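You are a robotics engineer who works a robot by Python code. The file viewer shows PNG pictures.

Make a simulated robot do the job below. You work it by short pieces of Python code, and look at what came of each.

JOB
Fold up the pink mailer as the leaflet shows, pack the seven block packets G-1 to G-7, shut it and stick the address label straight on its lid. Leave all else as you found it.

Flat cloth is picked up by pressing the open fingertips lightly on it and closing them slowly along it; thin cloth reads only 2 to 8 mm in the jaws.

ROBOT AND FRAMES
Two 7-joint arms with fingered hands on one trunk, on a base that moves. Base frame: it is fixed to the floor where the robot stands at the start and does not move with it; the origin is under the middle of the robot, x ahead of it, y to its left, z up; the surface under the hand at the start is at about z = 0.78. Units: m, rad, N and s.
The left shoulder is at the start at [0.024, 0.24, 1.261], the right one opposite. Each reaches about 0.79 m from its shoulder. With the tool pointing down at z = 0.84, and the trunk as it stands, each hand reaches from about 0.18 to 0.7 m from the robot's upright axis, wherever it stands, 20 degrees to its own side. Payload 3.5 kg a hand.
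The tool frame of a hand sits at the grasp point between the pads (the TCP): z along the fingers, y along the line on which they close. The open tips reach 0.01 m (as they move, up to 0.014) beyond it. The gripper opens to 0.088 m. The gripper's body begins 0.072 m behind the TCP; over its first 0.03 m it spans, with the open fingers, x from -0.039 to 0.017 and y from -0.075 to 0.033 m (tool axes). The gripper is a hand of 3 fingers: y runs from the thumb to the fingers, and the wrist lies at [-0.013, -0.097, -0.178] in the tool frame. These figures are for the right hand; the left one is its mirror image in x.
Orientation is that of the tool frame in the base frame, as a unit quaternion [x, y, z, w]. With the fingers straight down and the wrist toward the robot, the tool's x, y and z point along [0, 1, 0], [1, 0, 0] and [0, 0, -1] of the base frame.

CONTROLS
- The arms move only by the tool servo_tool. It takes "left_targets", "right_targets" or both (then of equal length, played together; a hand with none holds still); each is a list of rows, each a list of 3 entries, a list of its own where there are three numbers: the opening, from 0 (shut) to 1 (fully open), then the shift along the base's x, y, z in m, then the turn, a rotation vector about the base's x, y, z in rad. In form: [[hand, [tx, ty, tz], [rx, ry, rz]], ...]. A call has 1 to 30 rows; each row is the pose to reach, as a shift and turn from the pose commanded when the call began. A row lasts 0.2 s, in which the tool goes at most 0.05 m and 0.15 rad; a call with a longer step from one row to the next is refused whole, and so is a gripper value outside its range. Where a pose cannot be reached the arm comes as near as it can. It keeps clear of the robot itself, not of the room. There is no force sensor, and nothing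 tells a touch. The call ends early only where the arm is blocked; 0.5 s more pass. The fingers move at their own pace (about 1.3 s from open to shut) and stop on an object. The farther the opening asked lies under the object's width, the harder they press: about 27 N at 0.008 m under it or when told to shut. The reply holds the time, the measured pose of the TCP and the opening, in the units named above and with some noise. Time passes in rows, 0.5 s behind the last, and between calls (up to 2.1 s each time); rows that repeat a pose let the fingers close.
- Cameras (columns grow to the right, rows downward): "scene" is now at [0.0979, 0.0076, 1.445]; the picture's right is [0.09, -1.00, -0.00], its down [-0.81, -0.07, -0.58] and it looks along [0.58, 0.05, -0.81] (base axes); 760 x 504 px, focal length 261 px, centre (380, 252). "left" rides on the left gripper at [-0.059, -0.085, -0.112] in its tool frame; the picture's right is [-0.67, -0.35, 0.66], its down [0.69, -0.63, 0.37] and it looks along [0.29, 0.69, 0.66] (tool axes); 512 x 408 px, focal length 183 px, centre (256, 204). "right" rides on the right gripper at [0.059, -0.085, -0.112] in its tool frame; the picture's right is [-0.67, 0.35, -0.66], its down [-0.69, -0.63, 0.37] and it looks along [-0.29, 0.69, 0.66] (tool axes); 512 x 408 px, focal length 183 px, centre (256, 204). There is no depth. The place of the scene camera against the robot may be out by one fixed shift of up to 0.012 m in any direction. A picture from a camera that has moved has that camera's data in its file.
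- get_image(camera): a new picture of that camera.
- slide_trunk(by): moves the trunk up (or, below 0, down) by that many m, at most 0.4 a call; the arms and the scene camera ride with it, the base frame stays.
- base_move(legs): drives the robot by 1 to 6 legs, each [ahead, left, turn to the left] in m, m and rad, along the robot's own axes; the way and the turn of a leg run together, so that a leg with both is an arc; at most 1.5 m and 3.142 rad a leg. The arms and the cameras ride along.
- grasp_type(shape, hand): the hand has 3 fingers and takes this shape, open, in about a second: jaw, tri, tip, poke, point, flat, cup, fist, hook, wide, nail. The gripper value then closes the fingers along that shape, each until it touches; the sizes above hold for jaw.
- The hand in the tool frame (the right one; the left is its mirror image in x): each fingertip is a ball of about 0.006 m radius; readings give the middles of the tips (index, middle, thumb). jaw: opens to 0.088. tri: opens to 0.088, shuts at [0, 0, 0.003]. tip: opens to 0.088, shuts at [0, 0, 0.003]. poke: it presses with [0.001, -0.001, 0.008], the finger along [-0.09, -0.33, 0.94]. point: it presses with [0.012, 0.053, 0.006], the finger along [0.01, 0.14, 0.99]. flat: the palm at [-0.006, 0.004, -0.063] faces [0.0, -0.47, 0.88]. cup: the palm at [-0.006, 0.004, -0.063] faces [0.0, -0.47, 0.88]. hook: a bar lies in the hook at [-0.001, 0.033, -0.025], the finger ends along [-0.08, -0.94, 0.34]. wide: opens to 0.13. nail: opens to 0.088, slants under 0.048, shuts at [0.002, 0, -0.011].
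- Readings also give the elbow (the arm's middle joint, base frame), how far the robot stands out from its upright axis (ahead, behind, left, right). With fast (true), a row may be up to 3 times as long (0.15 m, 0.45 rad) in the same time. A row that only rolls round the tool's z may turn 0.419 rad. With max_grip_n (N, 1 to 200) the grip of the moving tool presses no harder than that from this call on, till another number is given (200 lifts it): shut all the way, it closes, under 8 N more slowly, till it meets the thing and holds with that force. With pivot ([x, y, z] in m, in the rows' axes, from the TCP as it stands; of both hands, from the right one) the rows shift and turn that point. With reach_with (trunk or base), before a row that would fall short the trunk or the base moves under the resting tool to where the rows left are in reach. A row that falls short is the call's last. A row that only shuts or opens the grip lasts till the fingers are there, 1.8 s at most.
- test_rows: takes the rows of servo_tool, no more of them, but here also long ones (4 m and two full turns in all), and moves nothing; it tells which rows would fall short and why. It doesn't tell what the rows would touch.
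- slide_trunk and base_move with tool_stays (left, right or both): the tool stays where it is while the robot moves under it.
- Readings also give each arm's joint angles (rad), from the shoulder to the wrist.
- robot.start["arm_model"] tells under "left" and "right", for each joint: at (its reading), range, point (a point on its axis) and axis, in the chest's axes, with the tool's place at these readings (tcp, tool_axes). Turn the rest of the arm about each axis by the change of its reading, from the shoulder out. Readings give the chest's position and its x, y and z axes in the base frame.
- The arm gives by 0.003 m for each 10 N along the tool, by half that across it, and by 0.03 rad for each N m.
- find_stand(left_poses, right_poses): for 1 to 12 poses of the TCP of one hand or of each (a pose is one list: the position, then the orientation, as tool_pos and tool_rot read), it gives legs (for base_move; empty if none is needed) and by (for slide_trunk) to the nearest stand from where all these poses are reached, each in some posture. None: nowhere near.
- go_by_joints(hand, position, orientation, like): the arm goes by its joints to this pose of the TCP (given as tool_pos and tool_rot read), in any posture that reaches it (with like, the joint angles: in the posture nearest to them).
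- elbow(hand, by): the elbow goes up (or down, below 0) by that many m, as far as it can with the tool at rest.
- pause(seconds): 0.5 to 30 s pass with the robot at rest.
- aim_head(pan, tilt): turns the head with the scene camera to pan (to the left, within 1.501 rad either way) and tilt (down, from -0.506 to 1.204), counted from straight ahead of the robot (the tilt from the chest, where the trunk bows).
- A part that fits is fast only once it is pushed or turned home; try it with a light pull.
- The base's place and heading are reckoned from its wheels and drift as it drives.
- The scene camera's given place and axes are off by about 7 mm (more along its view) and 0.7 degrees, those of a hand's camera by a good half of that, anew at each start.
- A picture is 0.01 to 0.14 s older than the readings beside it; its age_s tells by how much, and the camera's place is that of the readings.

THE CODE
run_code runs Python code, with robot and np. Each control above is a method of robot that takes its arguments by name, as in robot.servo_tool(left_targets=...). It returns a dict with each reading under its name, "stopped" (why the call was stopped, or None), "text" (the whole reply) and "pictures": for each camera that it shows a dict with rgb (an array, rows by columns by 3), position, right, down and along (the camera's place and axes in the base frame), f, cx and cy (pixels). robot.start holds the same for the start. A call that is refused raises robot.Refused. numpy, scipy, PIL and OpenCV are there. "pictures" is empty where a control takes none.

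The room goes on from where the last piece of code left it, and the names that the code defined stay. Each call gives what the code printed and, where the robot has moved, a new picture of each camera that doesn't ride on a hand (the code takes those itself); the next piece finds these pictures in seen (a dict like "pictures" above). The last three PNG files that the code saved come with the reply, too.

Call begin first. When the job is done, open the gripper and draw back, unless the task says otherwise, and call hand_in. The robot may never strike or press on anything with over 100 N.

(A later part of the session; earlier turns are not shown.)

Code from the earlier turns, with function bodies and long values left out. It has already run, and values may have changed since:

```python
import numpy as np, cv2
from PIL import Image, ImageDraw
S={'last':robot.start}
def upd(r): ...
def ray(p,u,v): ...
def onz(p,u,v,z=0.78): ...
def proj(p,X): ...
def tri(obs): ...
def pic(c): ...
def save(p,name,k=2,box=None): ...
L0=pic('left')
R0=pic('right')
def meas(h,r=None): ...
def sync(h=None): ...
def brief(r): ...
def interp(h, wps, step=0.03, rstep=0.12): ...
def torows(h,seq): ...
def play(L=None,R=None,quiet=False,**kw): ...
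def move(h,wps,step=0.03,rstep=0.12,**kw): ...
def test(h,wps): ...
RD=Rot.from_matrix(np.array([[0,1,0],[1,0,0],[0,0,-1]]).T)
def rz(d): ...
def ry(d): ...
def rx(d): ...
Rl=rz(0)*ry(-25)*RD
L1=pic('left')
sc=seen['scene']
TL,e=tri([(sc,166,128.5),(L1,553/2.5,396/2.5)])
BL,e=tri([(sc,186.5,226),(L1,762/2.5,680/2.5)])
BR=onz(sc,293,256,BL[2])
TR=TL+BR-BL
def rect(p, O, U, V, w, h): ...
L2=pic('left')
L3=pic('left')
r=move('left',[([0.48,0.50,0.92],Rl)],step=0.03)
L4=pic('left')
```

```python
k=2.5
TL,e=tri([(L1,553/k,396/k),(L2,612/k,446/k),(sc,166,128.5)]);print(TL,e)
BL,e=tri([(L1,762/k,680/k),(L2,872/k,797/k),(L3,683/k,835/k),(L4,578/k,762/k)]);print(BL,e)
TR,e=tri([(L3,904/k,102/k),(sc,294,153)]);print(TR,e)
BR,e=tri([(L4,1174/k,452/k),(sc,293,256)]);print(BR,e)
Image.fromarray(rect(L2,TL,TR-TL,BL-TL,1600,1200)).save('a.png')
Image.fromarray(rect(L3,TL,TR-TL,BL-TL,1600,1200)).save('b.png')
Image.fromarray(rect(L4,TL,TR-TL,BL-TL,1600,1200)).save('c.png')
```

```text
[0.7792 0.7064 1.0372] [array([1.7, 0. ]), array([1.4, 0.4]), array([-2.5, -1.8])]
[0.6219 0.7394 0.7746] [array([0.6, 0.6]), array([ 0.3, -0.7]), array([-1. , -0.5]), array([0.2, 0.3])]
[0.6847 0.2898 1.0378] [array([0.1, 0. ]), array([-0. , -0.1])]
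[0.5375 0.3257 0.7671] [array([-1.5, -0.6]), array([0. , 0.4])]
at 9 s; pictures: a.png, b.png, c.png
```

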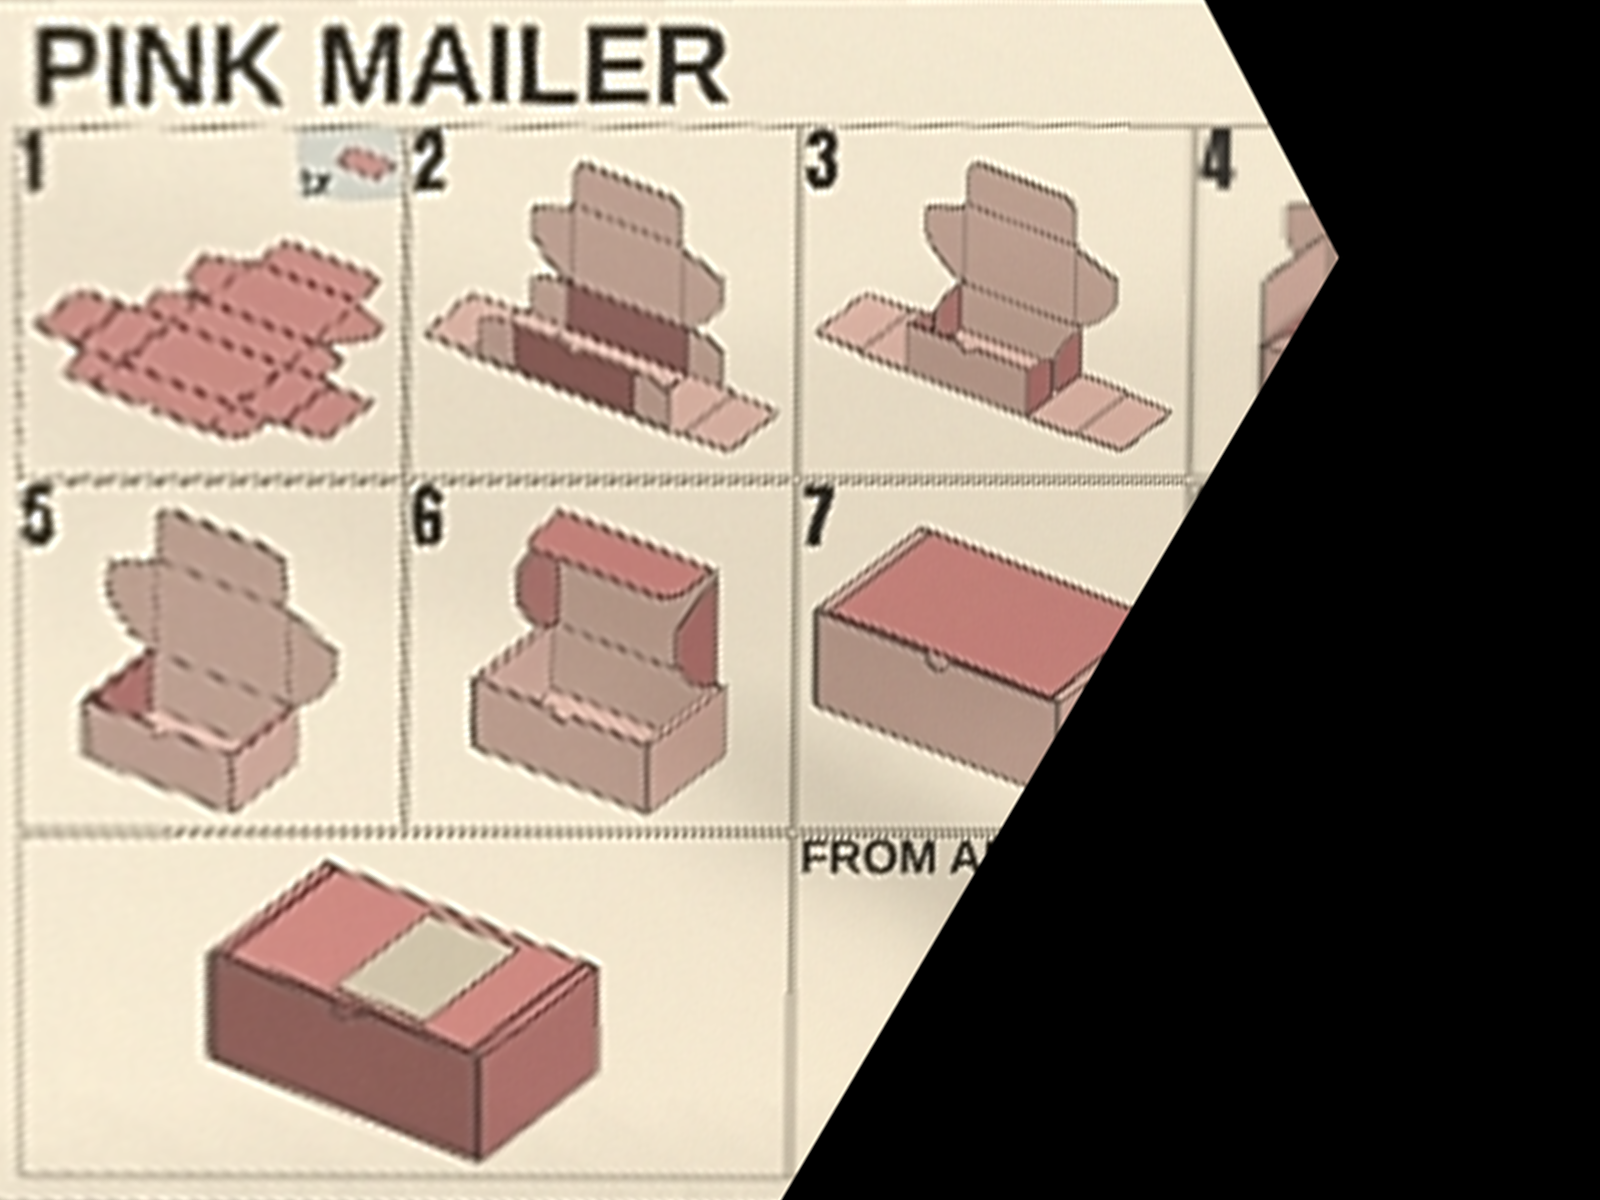

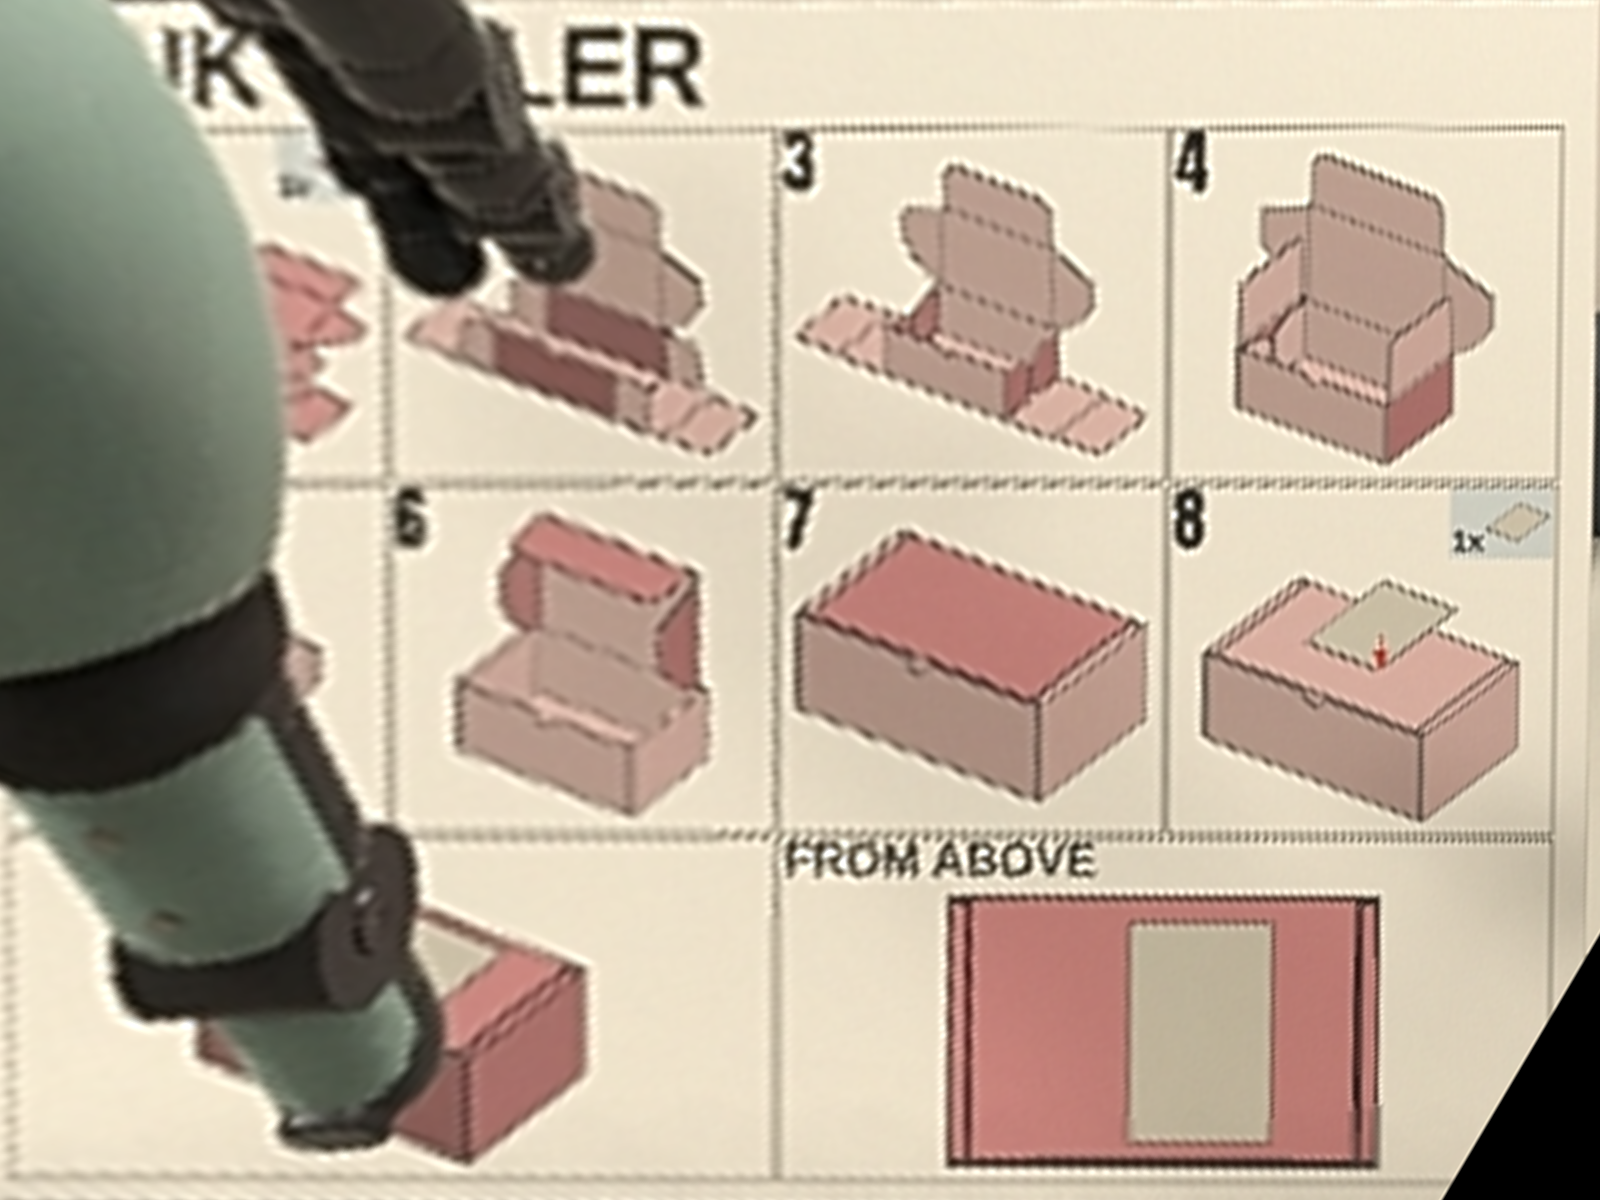

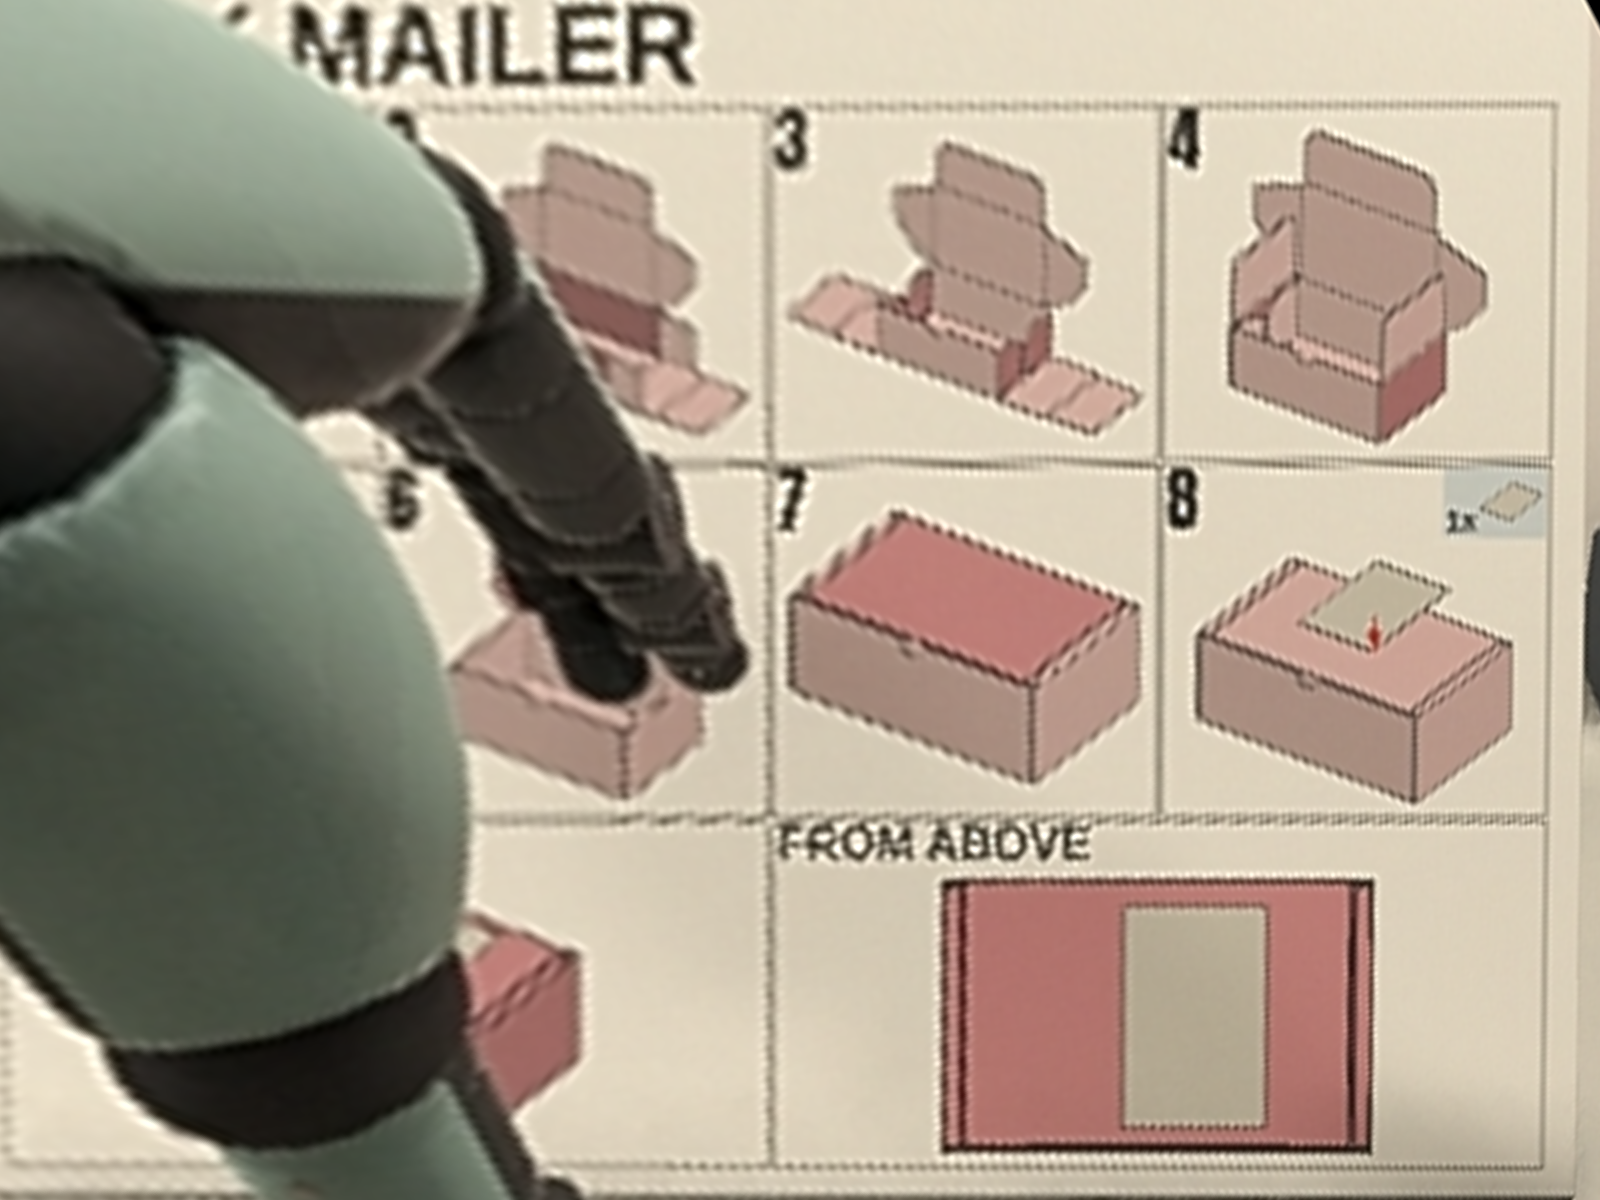

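```python
views=[]
r=move('left',[([0.42,0.35,1.0],RD),([0.50,0.20,1.0],RD)],step=0.04,quiet=True); views.append(('left',pic('left'),S['last']))
r=move('left',[([0.50,0.12,0.92],RD)],step=0.04,quiet=True); views.append(('left',pic('left'),S['last']))
r=move('left',[([0.68,0.14,0.98],RD)],step=0.04,quiet=True); views.append(('left',pic('left'),S['last']))
r=move('left',[([0.42,0.35,1.0],RD)],step=0.04,quiet=True)
r=move('right',[([0.50,-0.30,1.0],RD)],step=0.04,quiet=True); views.append(('right',pic('right'),S['last']))
r=move('right',[([0.62,-0.25,0.98],RD)],step=0.04,quiet=True); views.append(('right',pic('right'),S['last']))
r=move('right',[([0.40,-0.35,0.98],RD),([0.25,-0.50,0.98],rz(-30)*RD)],step=0.04)
sc=pic('scene')
def top(p,z=0.775,x0=0.2,x1=1.0,y0=-0.7,y1=0.35,res=0.0007):
    w=int((y1-y0)/res);h=int((x1-x0)/res)
    return rect(p,np.array([x1,y1,z]),np.array([0,y0-y1,0]),np.array([x0-x1,0,0]),w,h)
Image.fromarray(top(sc)).save('a.png')
save(views[0][1],'b',2.5); save(views[3][1],'c',2.5)
```

```text
t=24.1 stop=None
  l pos=[0.4181 0.3496 1.001 ] err(mm)=[-1.9 -0.4  1. ] rerr=[-0.003  0.     0.   ] w=0.0878
  r pos=[ 0.2483 -0.5011  0.9805] err(mm)=[-1.7 -1.1  0.5] rerr=[-0.002 -0.004 -0.002] w=0.0877
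at 24 s; pictures: scene, a.png, b.png, c.png
```

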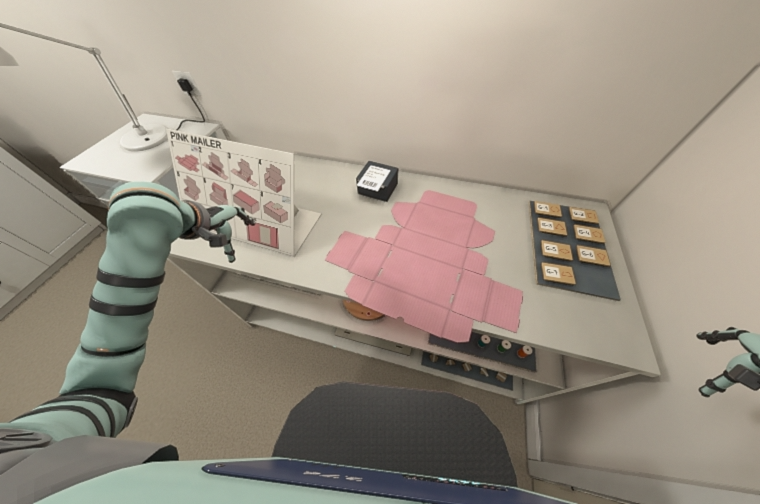

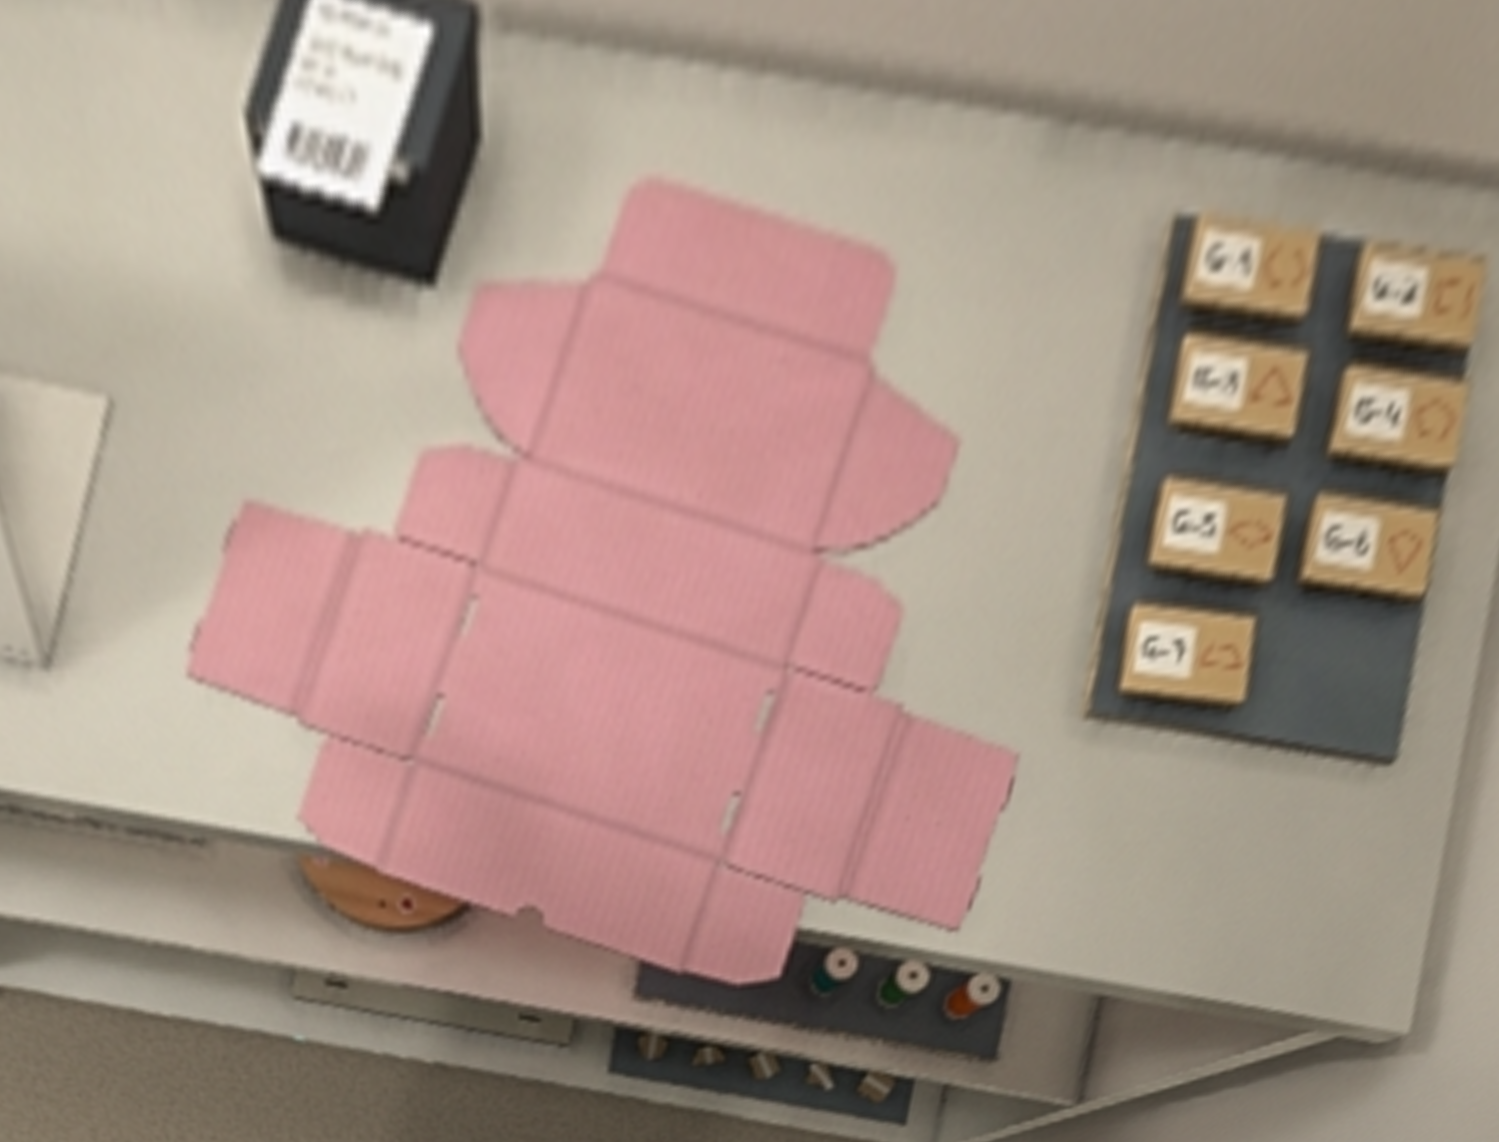

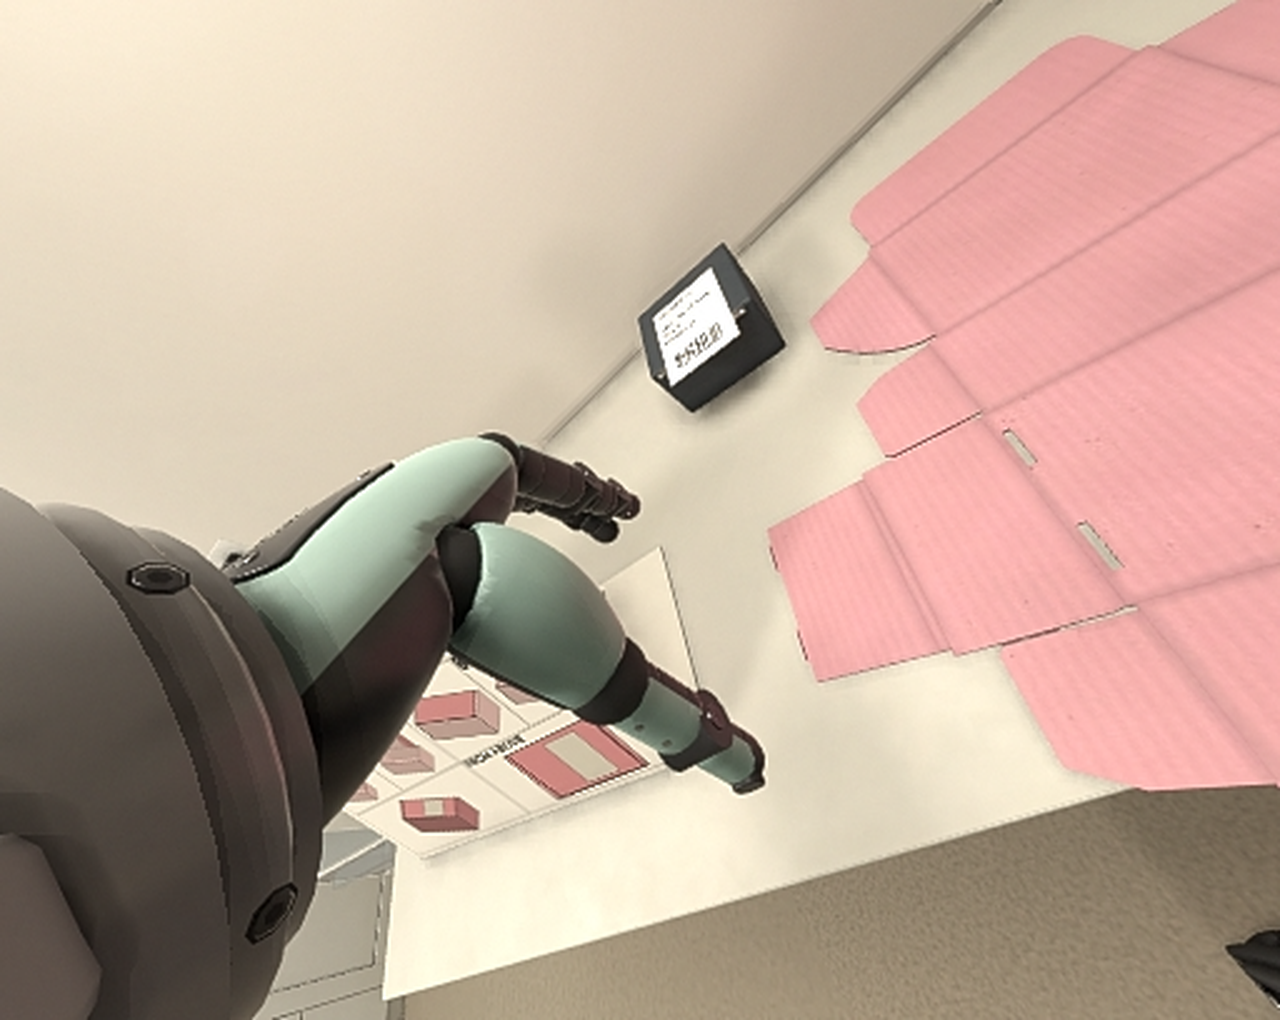

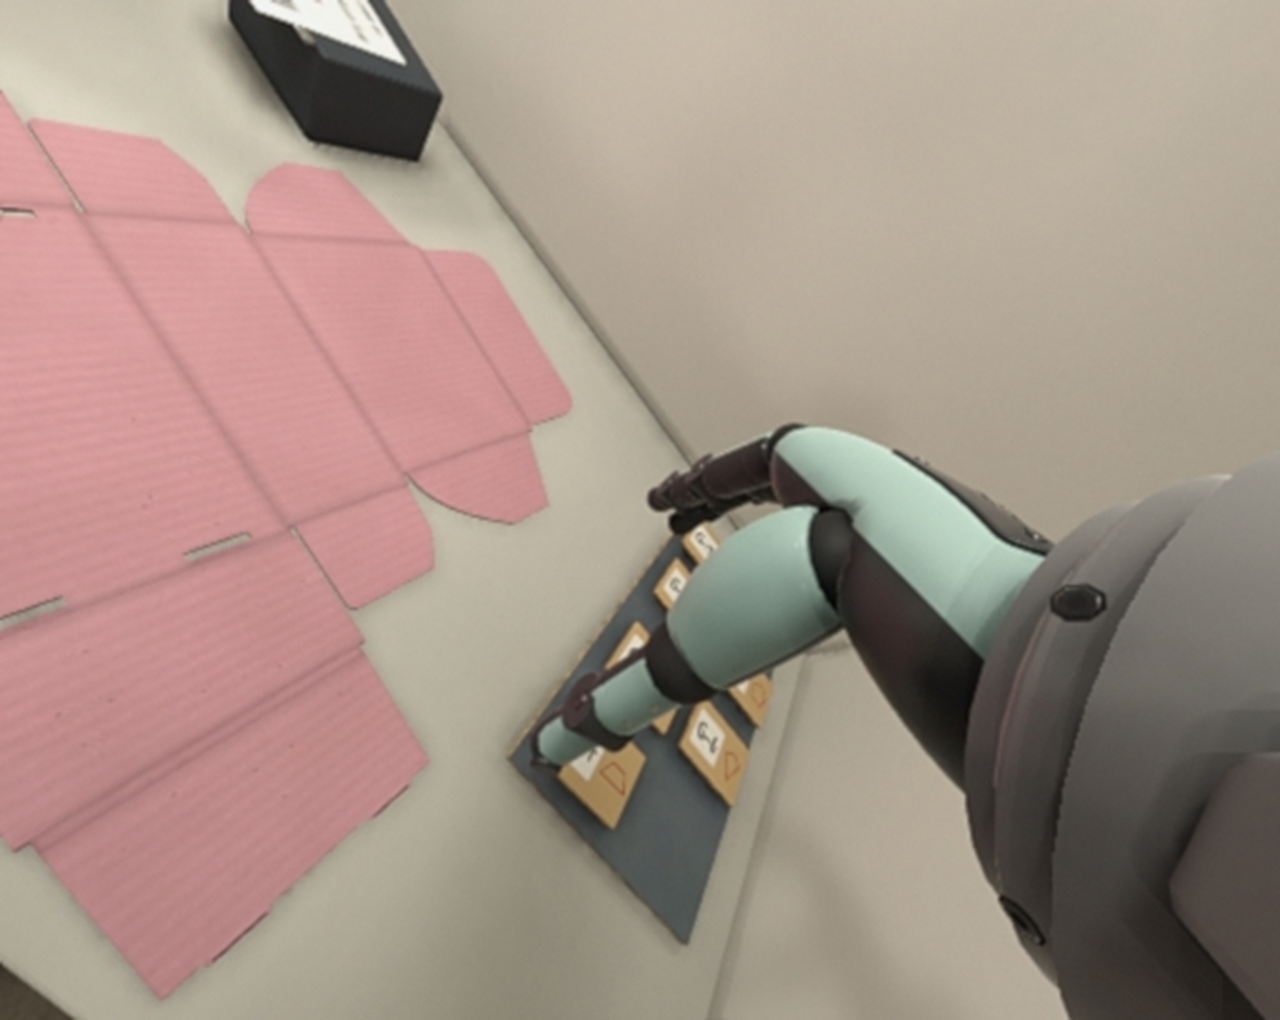

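```python
views+= [('left',L0,robot.start),('right',R0,robot.start),('scene',sc,S['last'])]
BOX=dict(c=np.array([0.497,-0.072,0.775]),yaw=-18.0)
def bax(B=None):
    B=B or BOX; a=np.radians(B['yaw'])
    V=np.array([np.cos(a),np.sin(a),0]); U=np.array([np.sin(a),-np.cos(a),0]); return U,V,np.array([0,0,1.])
def W(u,v,w=0,B=None):
    B=B or BOX; U,V,Z=bax(B); return B['c']+U*u+V*v+Z*w
def toB(X,B=None):
    B=B or BOX; return (np.asarray(X)-B['c'])@np.array(bax(B)).T
def btop(p,w=0,u0=-0.32,u1=0.32,v0=-0.18,v1=0.38,res=0.0005,grid=True):
    U,V,Z=bax(); nw=int(round((u1-u0)/res)); nh=int(round((v1-v0)/res))
    im=rect(p,W(u0,v1,w),U*(u1-u0),-V*(v1-v0),nw,nh)
    im=Image.fromarray(im)
    if grid:
        d=ImageDraw.Draw(im)
        for u in np.arange(np.ceil(u0/0.02)*0.02,u1,0.02):
            x=(u-u0)/res; d.line([x,0,x,10],fill=(0,0,255)); d.text((x+2,10),f'{u*1000:.0f}',fill=(0,0,255))
            for v in np.arange(np.ceil(v0/0.02)*0.02,v1,0.02):
                y=(v1-v)/res; d.point([x,y],fill=(0,0,255)); d.line([x-1,y,x+1,y],fill=(0,0,255))
        for v in np.arange(np.ceil(v0/0.02)*0.02,v1,0.02):
            y=(v1-v)/res; d.line([0,y,10,y],fill=(0,0,255)); d.text((12,y-5),f'{v*1000:.0f}',fill=(0,0,255))
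    return im
btop(L0).save('a.png'); btop(views[0][1]).save('b.png'); btop(R0).save('c.png')
```

```text
at 24 s; pictures: a.png, b.png, c.png
```

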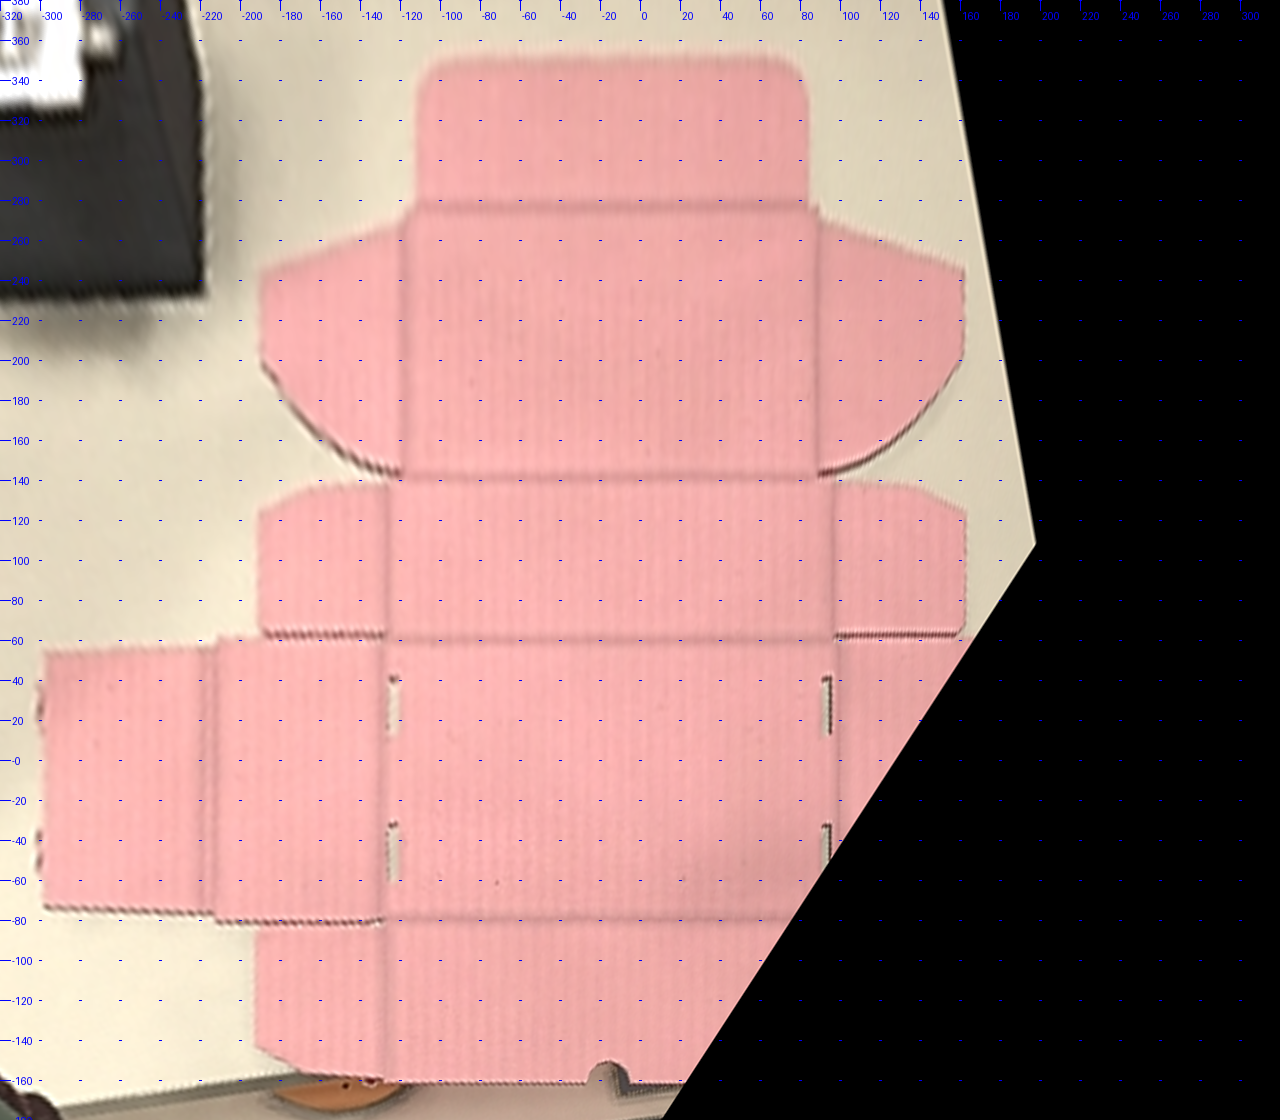

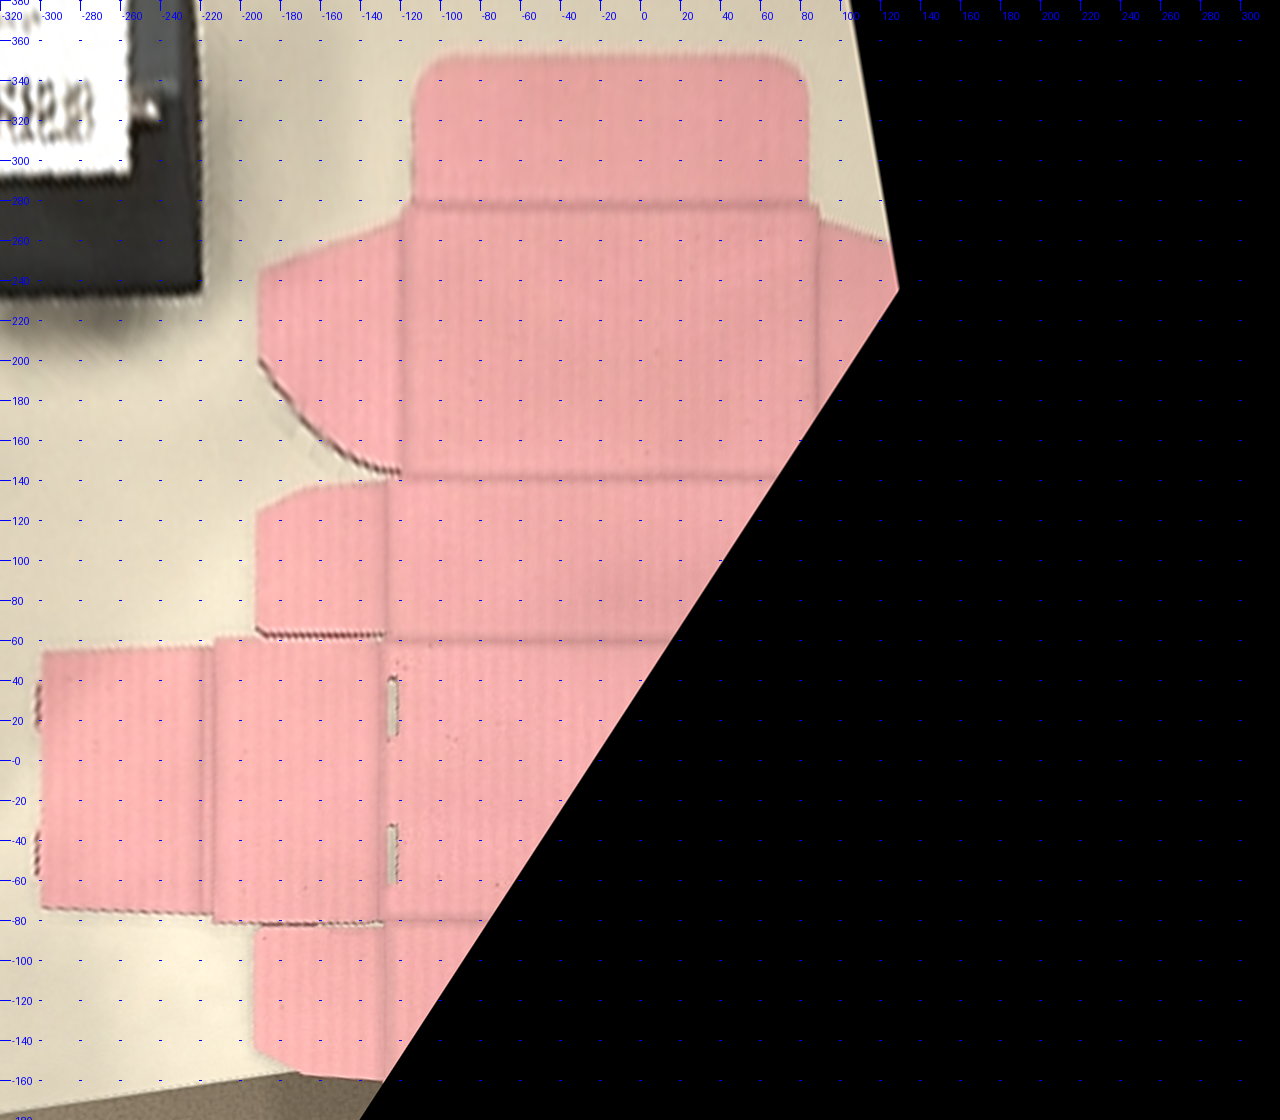

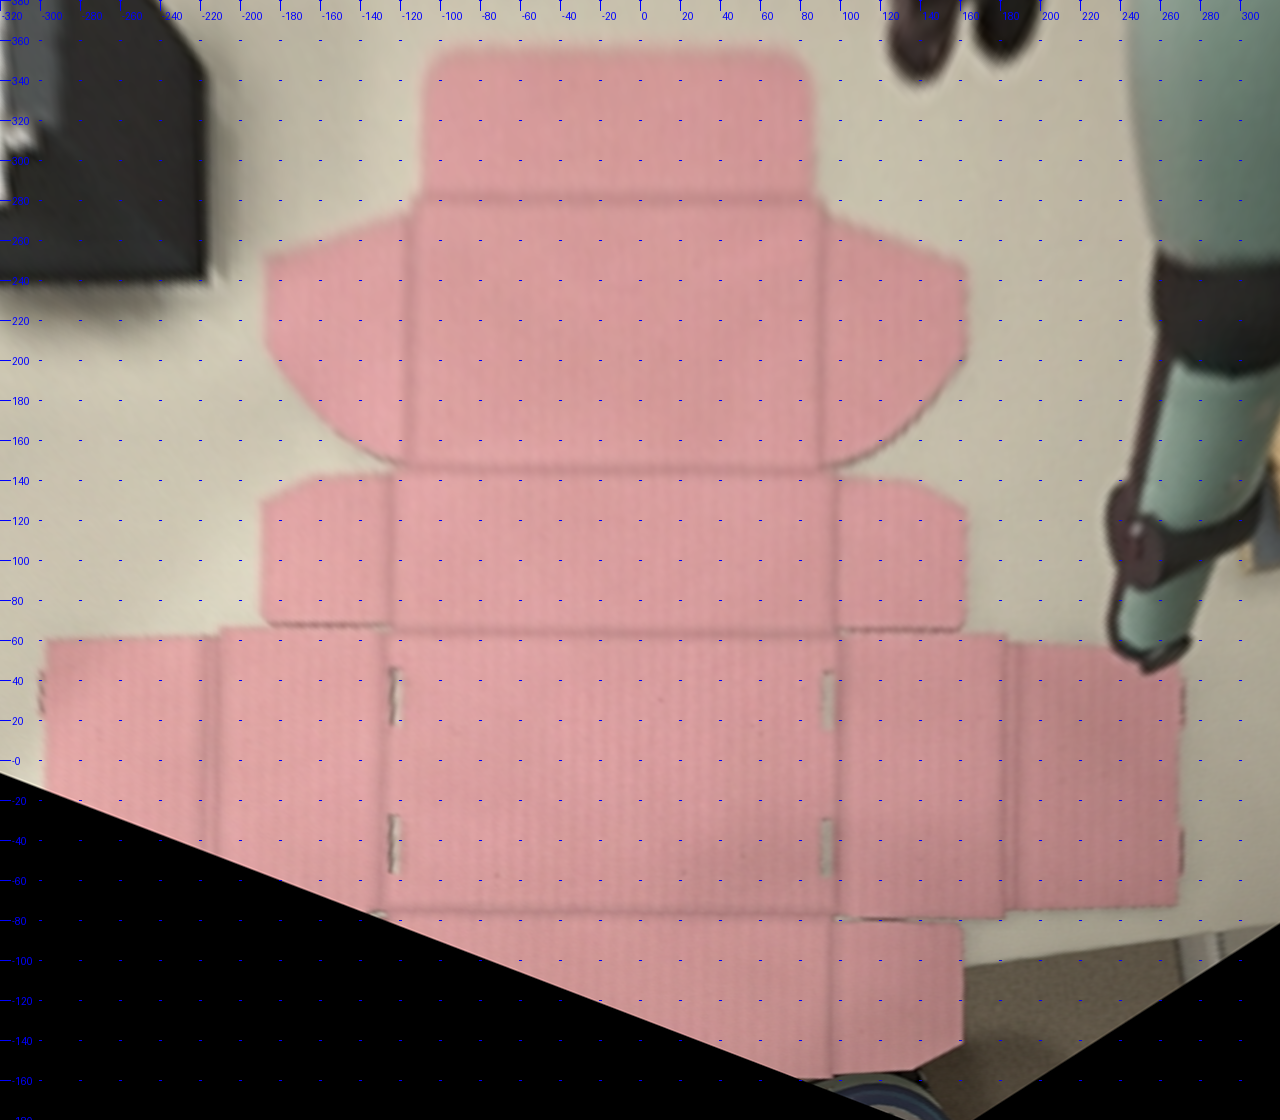

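```python
r=play(L=interp('left',[([0.40,0.22,1.0],RD)],0.04),R=interp('right',[([0.40,-0.22,1.0],RD)],0.04))
r=upd(robot.base_move(legs=[[0,0.02,-0.176]])); sync(); print(r['text'])
r=upd(robot.aim_head(pan=0.0,tilt=0.98)); 
```

```text
t=27.0 stop=None
  l pos=[0.3983 0.218  0.9993] err(mm)=[-1.7 -2.  -0.7] rerr=[-0.003  0.     0.   ] w=0.0878
  r pos=[ 0.3995 -0.2199  0.9978] err(mm)=[-0.5  0.1 -2.2] rerr=[ 0.    -0.006 -0.   ] w=0.0877
time_s: 28.2
left_tool_pos: [0.4319, 0.163, 0.9989]
left_tool_rot: [0.766, 0.643, -0.001, 0.001]
left_grip_width: 0.0878
left_shape: jaw
left_fingertips: [[-0.0049, 0.0486, 0.0025], [0.0085, 0.0497, 0.0026], [0.0, -0.0498, 0.0013]]
left_joint angles: [0.244, 0.431, -0.183, 2.33, 1.072, -2.243, 1.29]
left_elbow: [0.1764, 0.3496, 0.9955]
right_tool_pos: [0.356, -0.2665, 0.9985]
right_tool_rot: [0.765, 0.644, 0.002, 0.001]
right_grip_width: 0.0877
right_shape: jaw
right_fingertips: [[0.0045, 0.0488, 0.0016], [-0.009, 0.0493, 0.0033], [-0.0003, -0.0504, 0.0002]]
right_joint angles: [0.213, 0.23, -0.079, 2.328, 0.974, -2.297, 1.1]
right_elbow: [0.0515, -0.2974, 0.9751]
trunk travel left (down, up): [-0.336, 0.119]
robot x, y, heading: [0.0006, 0.0189, -0.172]
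stands out: [0.462, 0.254, 0.422, 0.362]
chest position: [-0.0157, 0.0205, 1.2609]
chest axes: [[0.9841, -0.1732, -0.04], [0.1734, 0.9849, 0.0012], [0.0392, -0.0081, 0.9992]]
head pan, tilt: [0.089, 0.913]
at 29 s; pictures: scene
```

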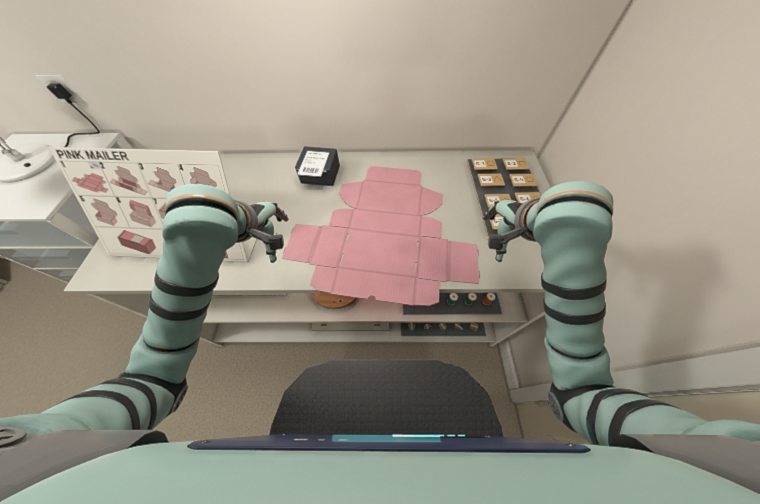

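```python
BOX=dict(c=np.array([0.497,-0.072,0.775]),yaw=-18.0); BOX['c']=W(-0.0155,-0.0095)
print(BOX)
def shot(c):
    p=pic(c); p['cam']=c; return p
cal=[shot('scene')]
def RB(yaw=0,pitch=0,roll=0):
    # tool down; yaw about z (deg, from box axes), pitch>0 tips fingers ahead, roll about heading
    return rz(BOX['yaw']+yaw)*ry(-pitch)*rx(roll)*RD
for (u,v,w,y,pt,ro) in [(-0.12,-0.02,0.22,10,0,0),(-0.10,0.0,0.10,0,-15,0),(-0.14,0.10,0.16,-40,-15,0),(-0.05,0.02,0.25,0,-30,0),(-0.05,0.05,0.15,-70,-10,0),(-0.12,-0.12,0.08,-10,10,0)]:
    r=move('left',[(W(u,v,w),RB(y,pt,ro))],step=0.04,quiet=True); r=upd(robot.pause(seconds=0.5)); cal.append(shot('left'))
r=move('left',[(W(-0.28,-0.12,0.22),RB(8))],step=0.04,quiet=True)
for (u,v,w,y,pt,ro) in [(0.12,-0.02,0.22,10,0,0),(0.10,0.0,0.10,0,-15,0),(0.14,0.10,0.16,40,-15,0),(0.05,0.02,0.25,0,-30,0),(0.05,0.05,0.15,70,-10,0),(0.12,-0.12,0.08,10,10,0)]:
    r=move('right',[(W(u,v,w),RB(y,pt,ro))],step=0.04,quiet=True); r=upd(robot.pause(seconds=0.5)); cal.append(shot('right')); print(r['stands out'],r['right_elbow'])
r=move('right',[(W(0.26,-0.06,0.22),RB(8))],step=0.04)
cal.append(shot('scene'))
def sheet(ps,name,nc=3,k=1.0):
    ims=[np.array(p['rgb'] if isinstance(p,dict) else p) for p in ps]
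    ims=[cv2.resize(i,None,fx=k,fy=k,interpolation=cv2.INTER_CUBIC) if k!=1 else i for i in ims]
    H=max(i.shape[0] for i in ims);Wd=max(i.shape[1] for i in ims)
    nr=(len(ims)+nc-1)//nc; out=np.zeros((H*nr,Wd*nc,3),np.uint8)
    for j,i in enumerate(ims): out[(j//nc)*H:(j//nc)*H+i.shape[0],(j%nc)*Wd:(j%nc)*Wd+i.shape[1]]=i
    Image.fromarray(out).save(name+'.png')
sheet(cal[1:13],'a',3)
```

```text
{'c': array([ 0.4928, -0.0543,  0.775 ]), 'yaw': -18.0}
[0.525, 0.254, 0.399, 0.346] [0.1409, -0.2947, 1.0117]
[0.553, 0.254, 0.399, 0.337] [0.1616, -0.2775, 1.0185]
[0.646, 0.254, 0.399, 0.371] [0.2286, -0.3209, 1.0977]
[0.582, 0.254, 0.399, 0.313] [0.269, -0.2697, 1.1377]
[0.586, 0.254, 0.399, 0.34] [0.2302, -0.2875, 1.086]
[0.48, 0.254, 0.399, 0.353] [-0.0303, -0.267, 0.9618]
t=63.5 stop=None
  l pos=[0.4652 0.2515 0.9952] err(mm)=[0.  2.4 0.2] rerr=[-0.004  0.002  0.   ] w=0.0878
  r pos=[ 0.3572 -0.283   0.9931] err(mm)=[ 1.9  0.1 -1.9] rerr=[-0.003 -0.005  0.003] w=0.0877
at 64 s; pictures: scene, a.png
```

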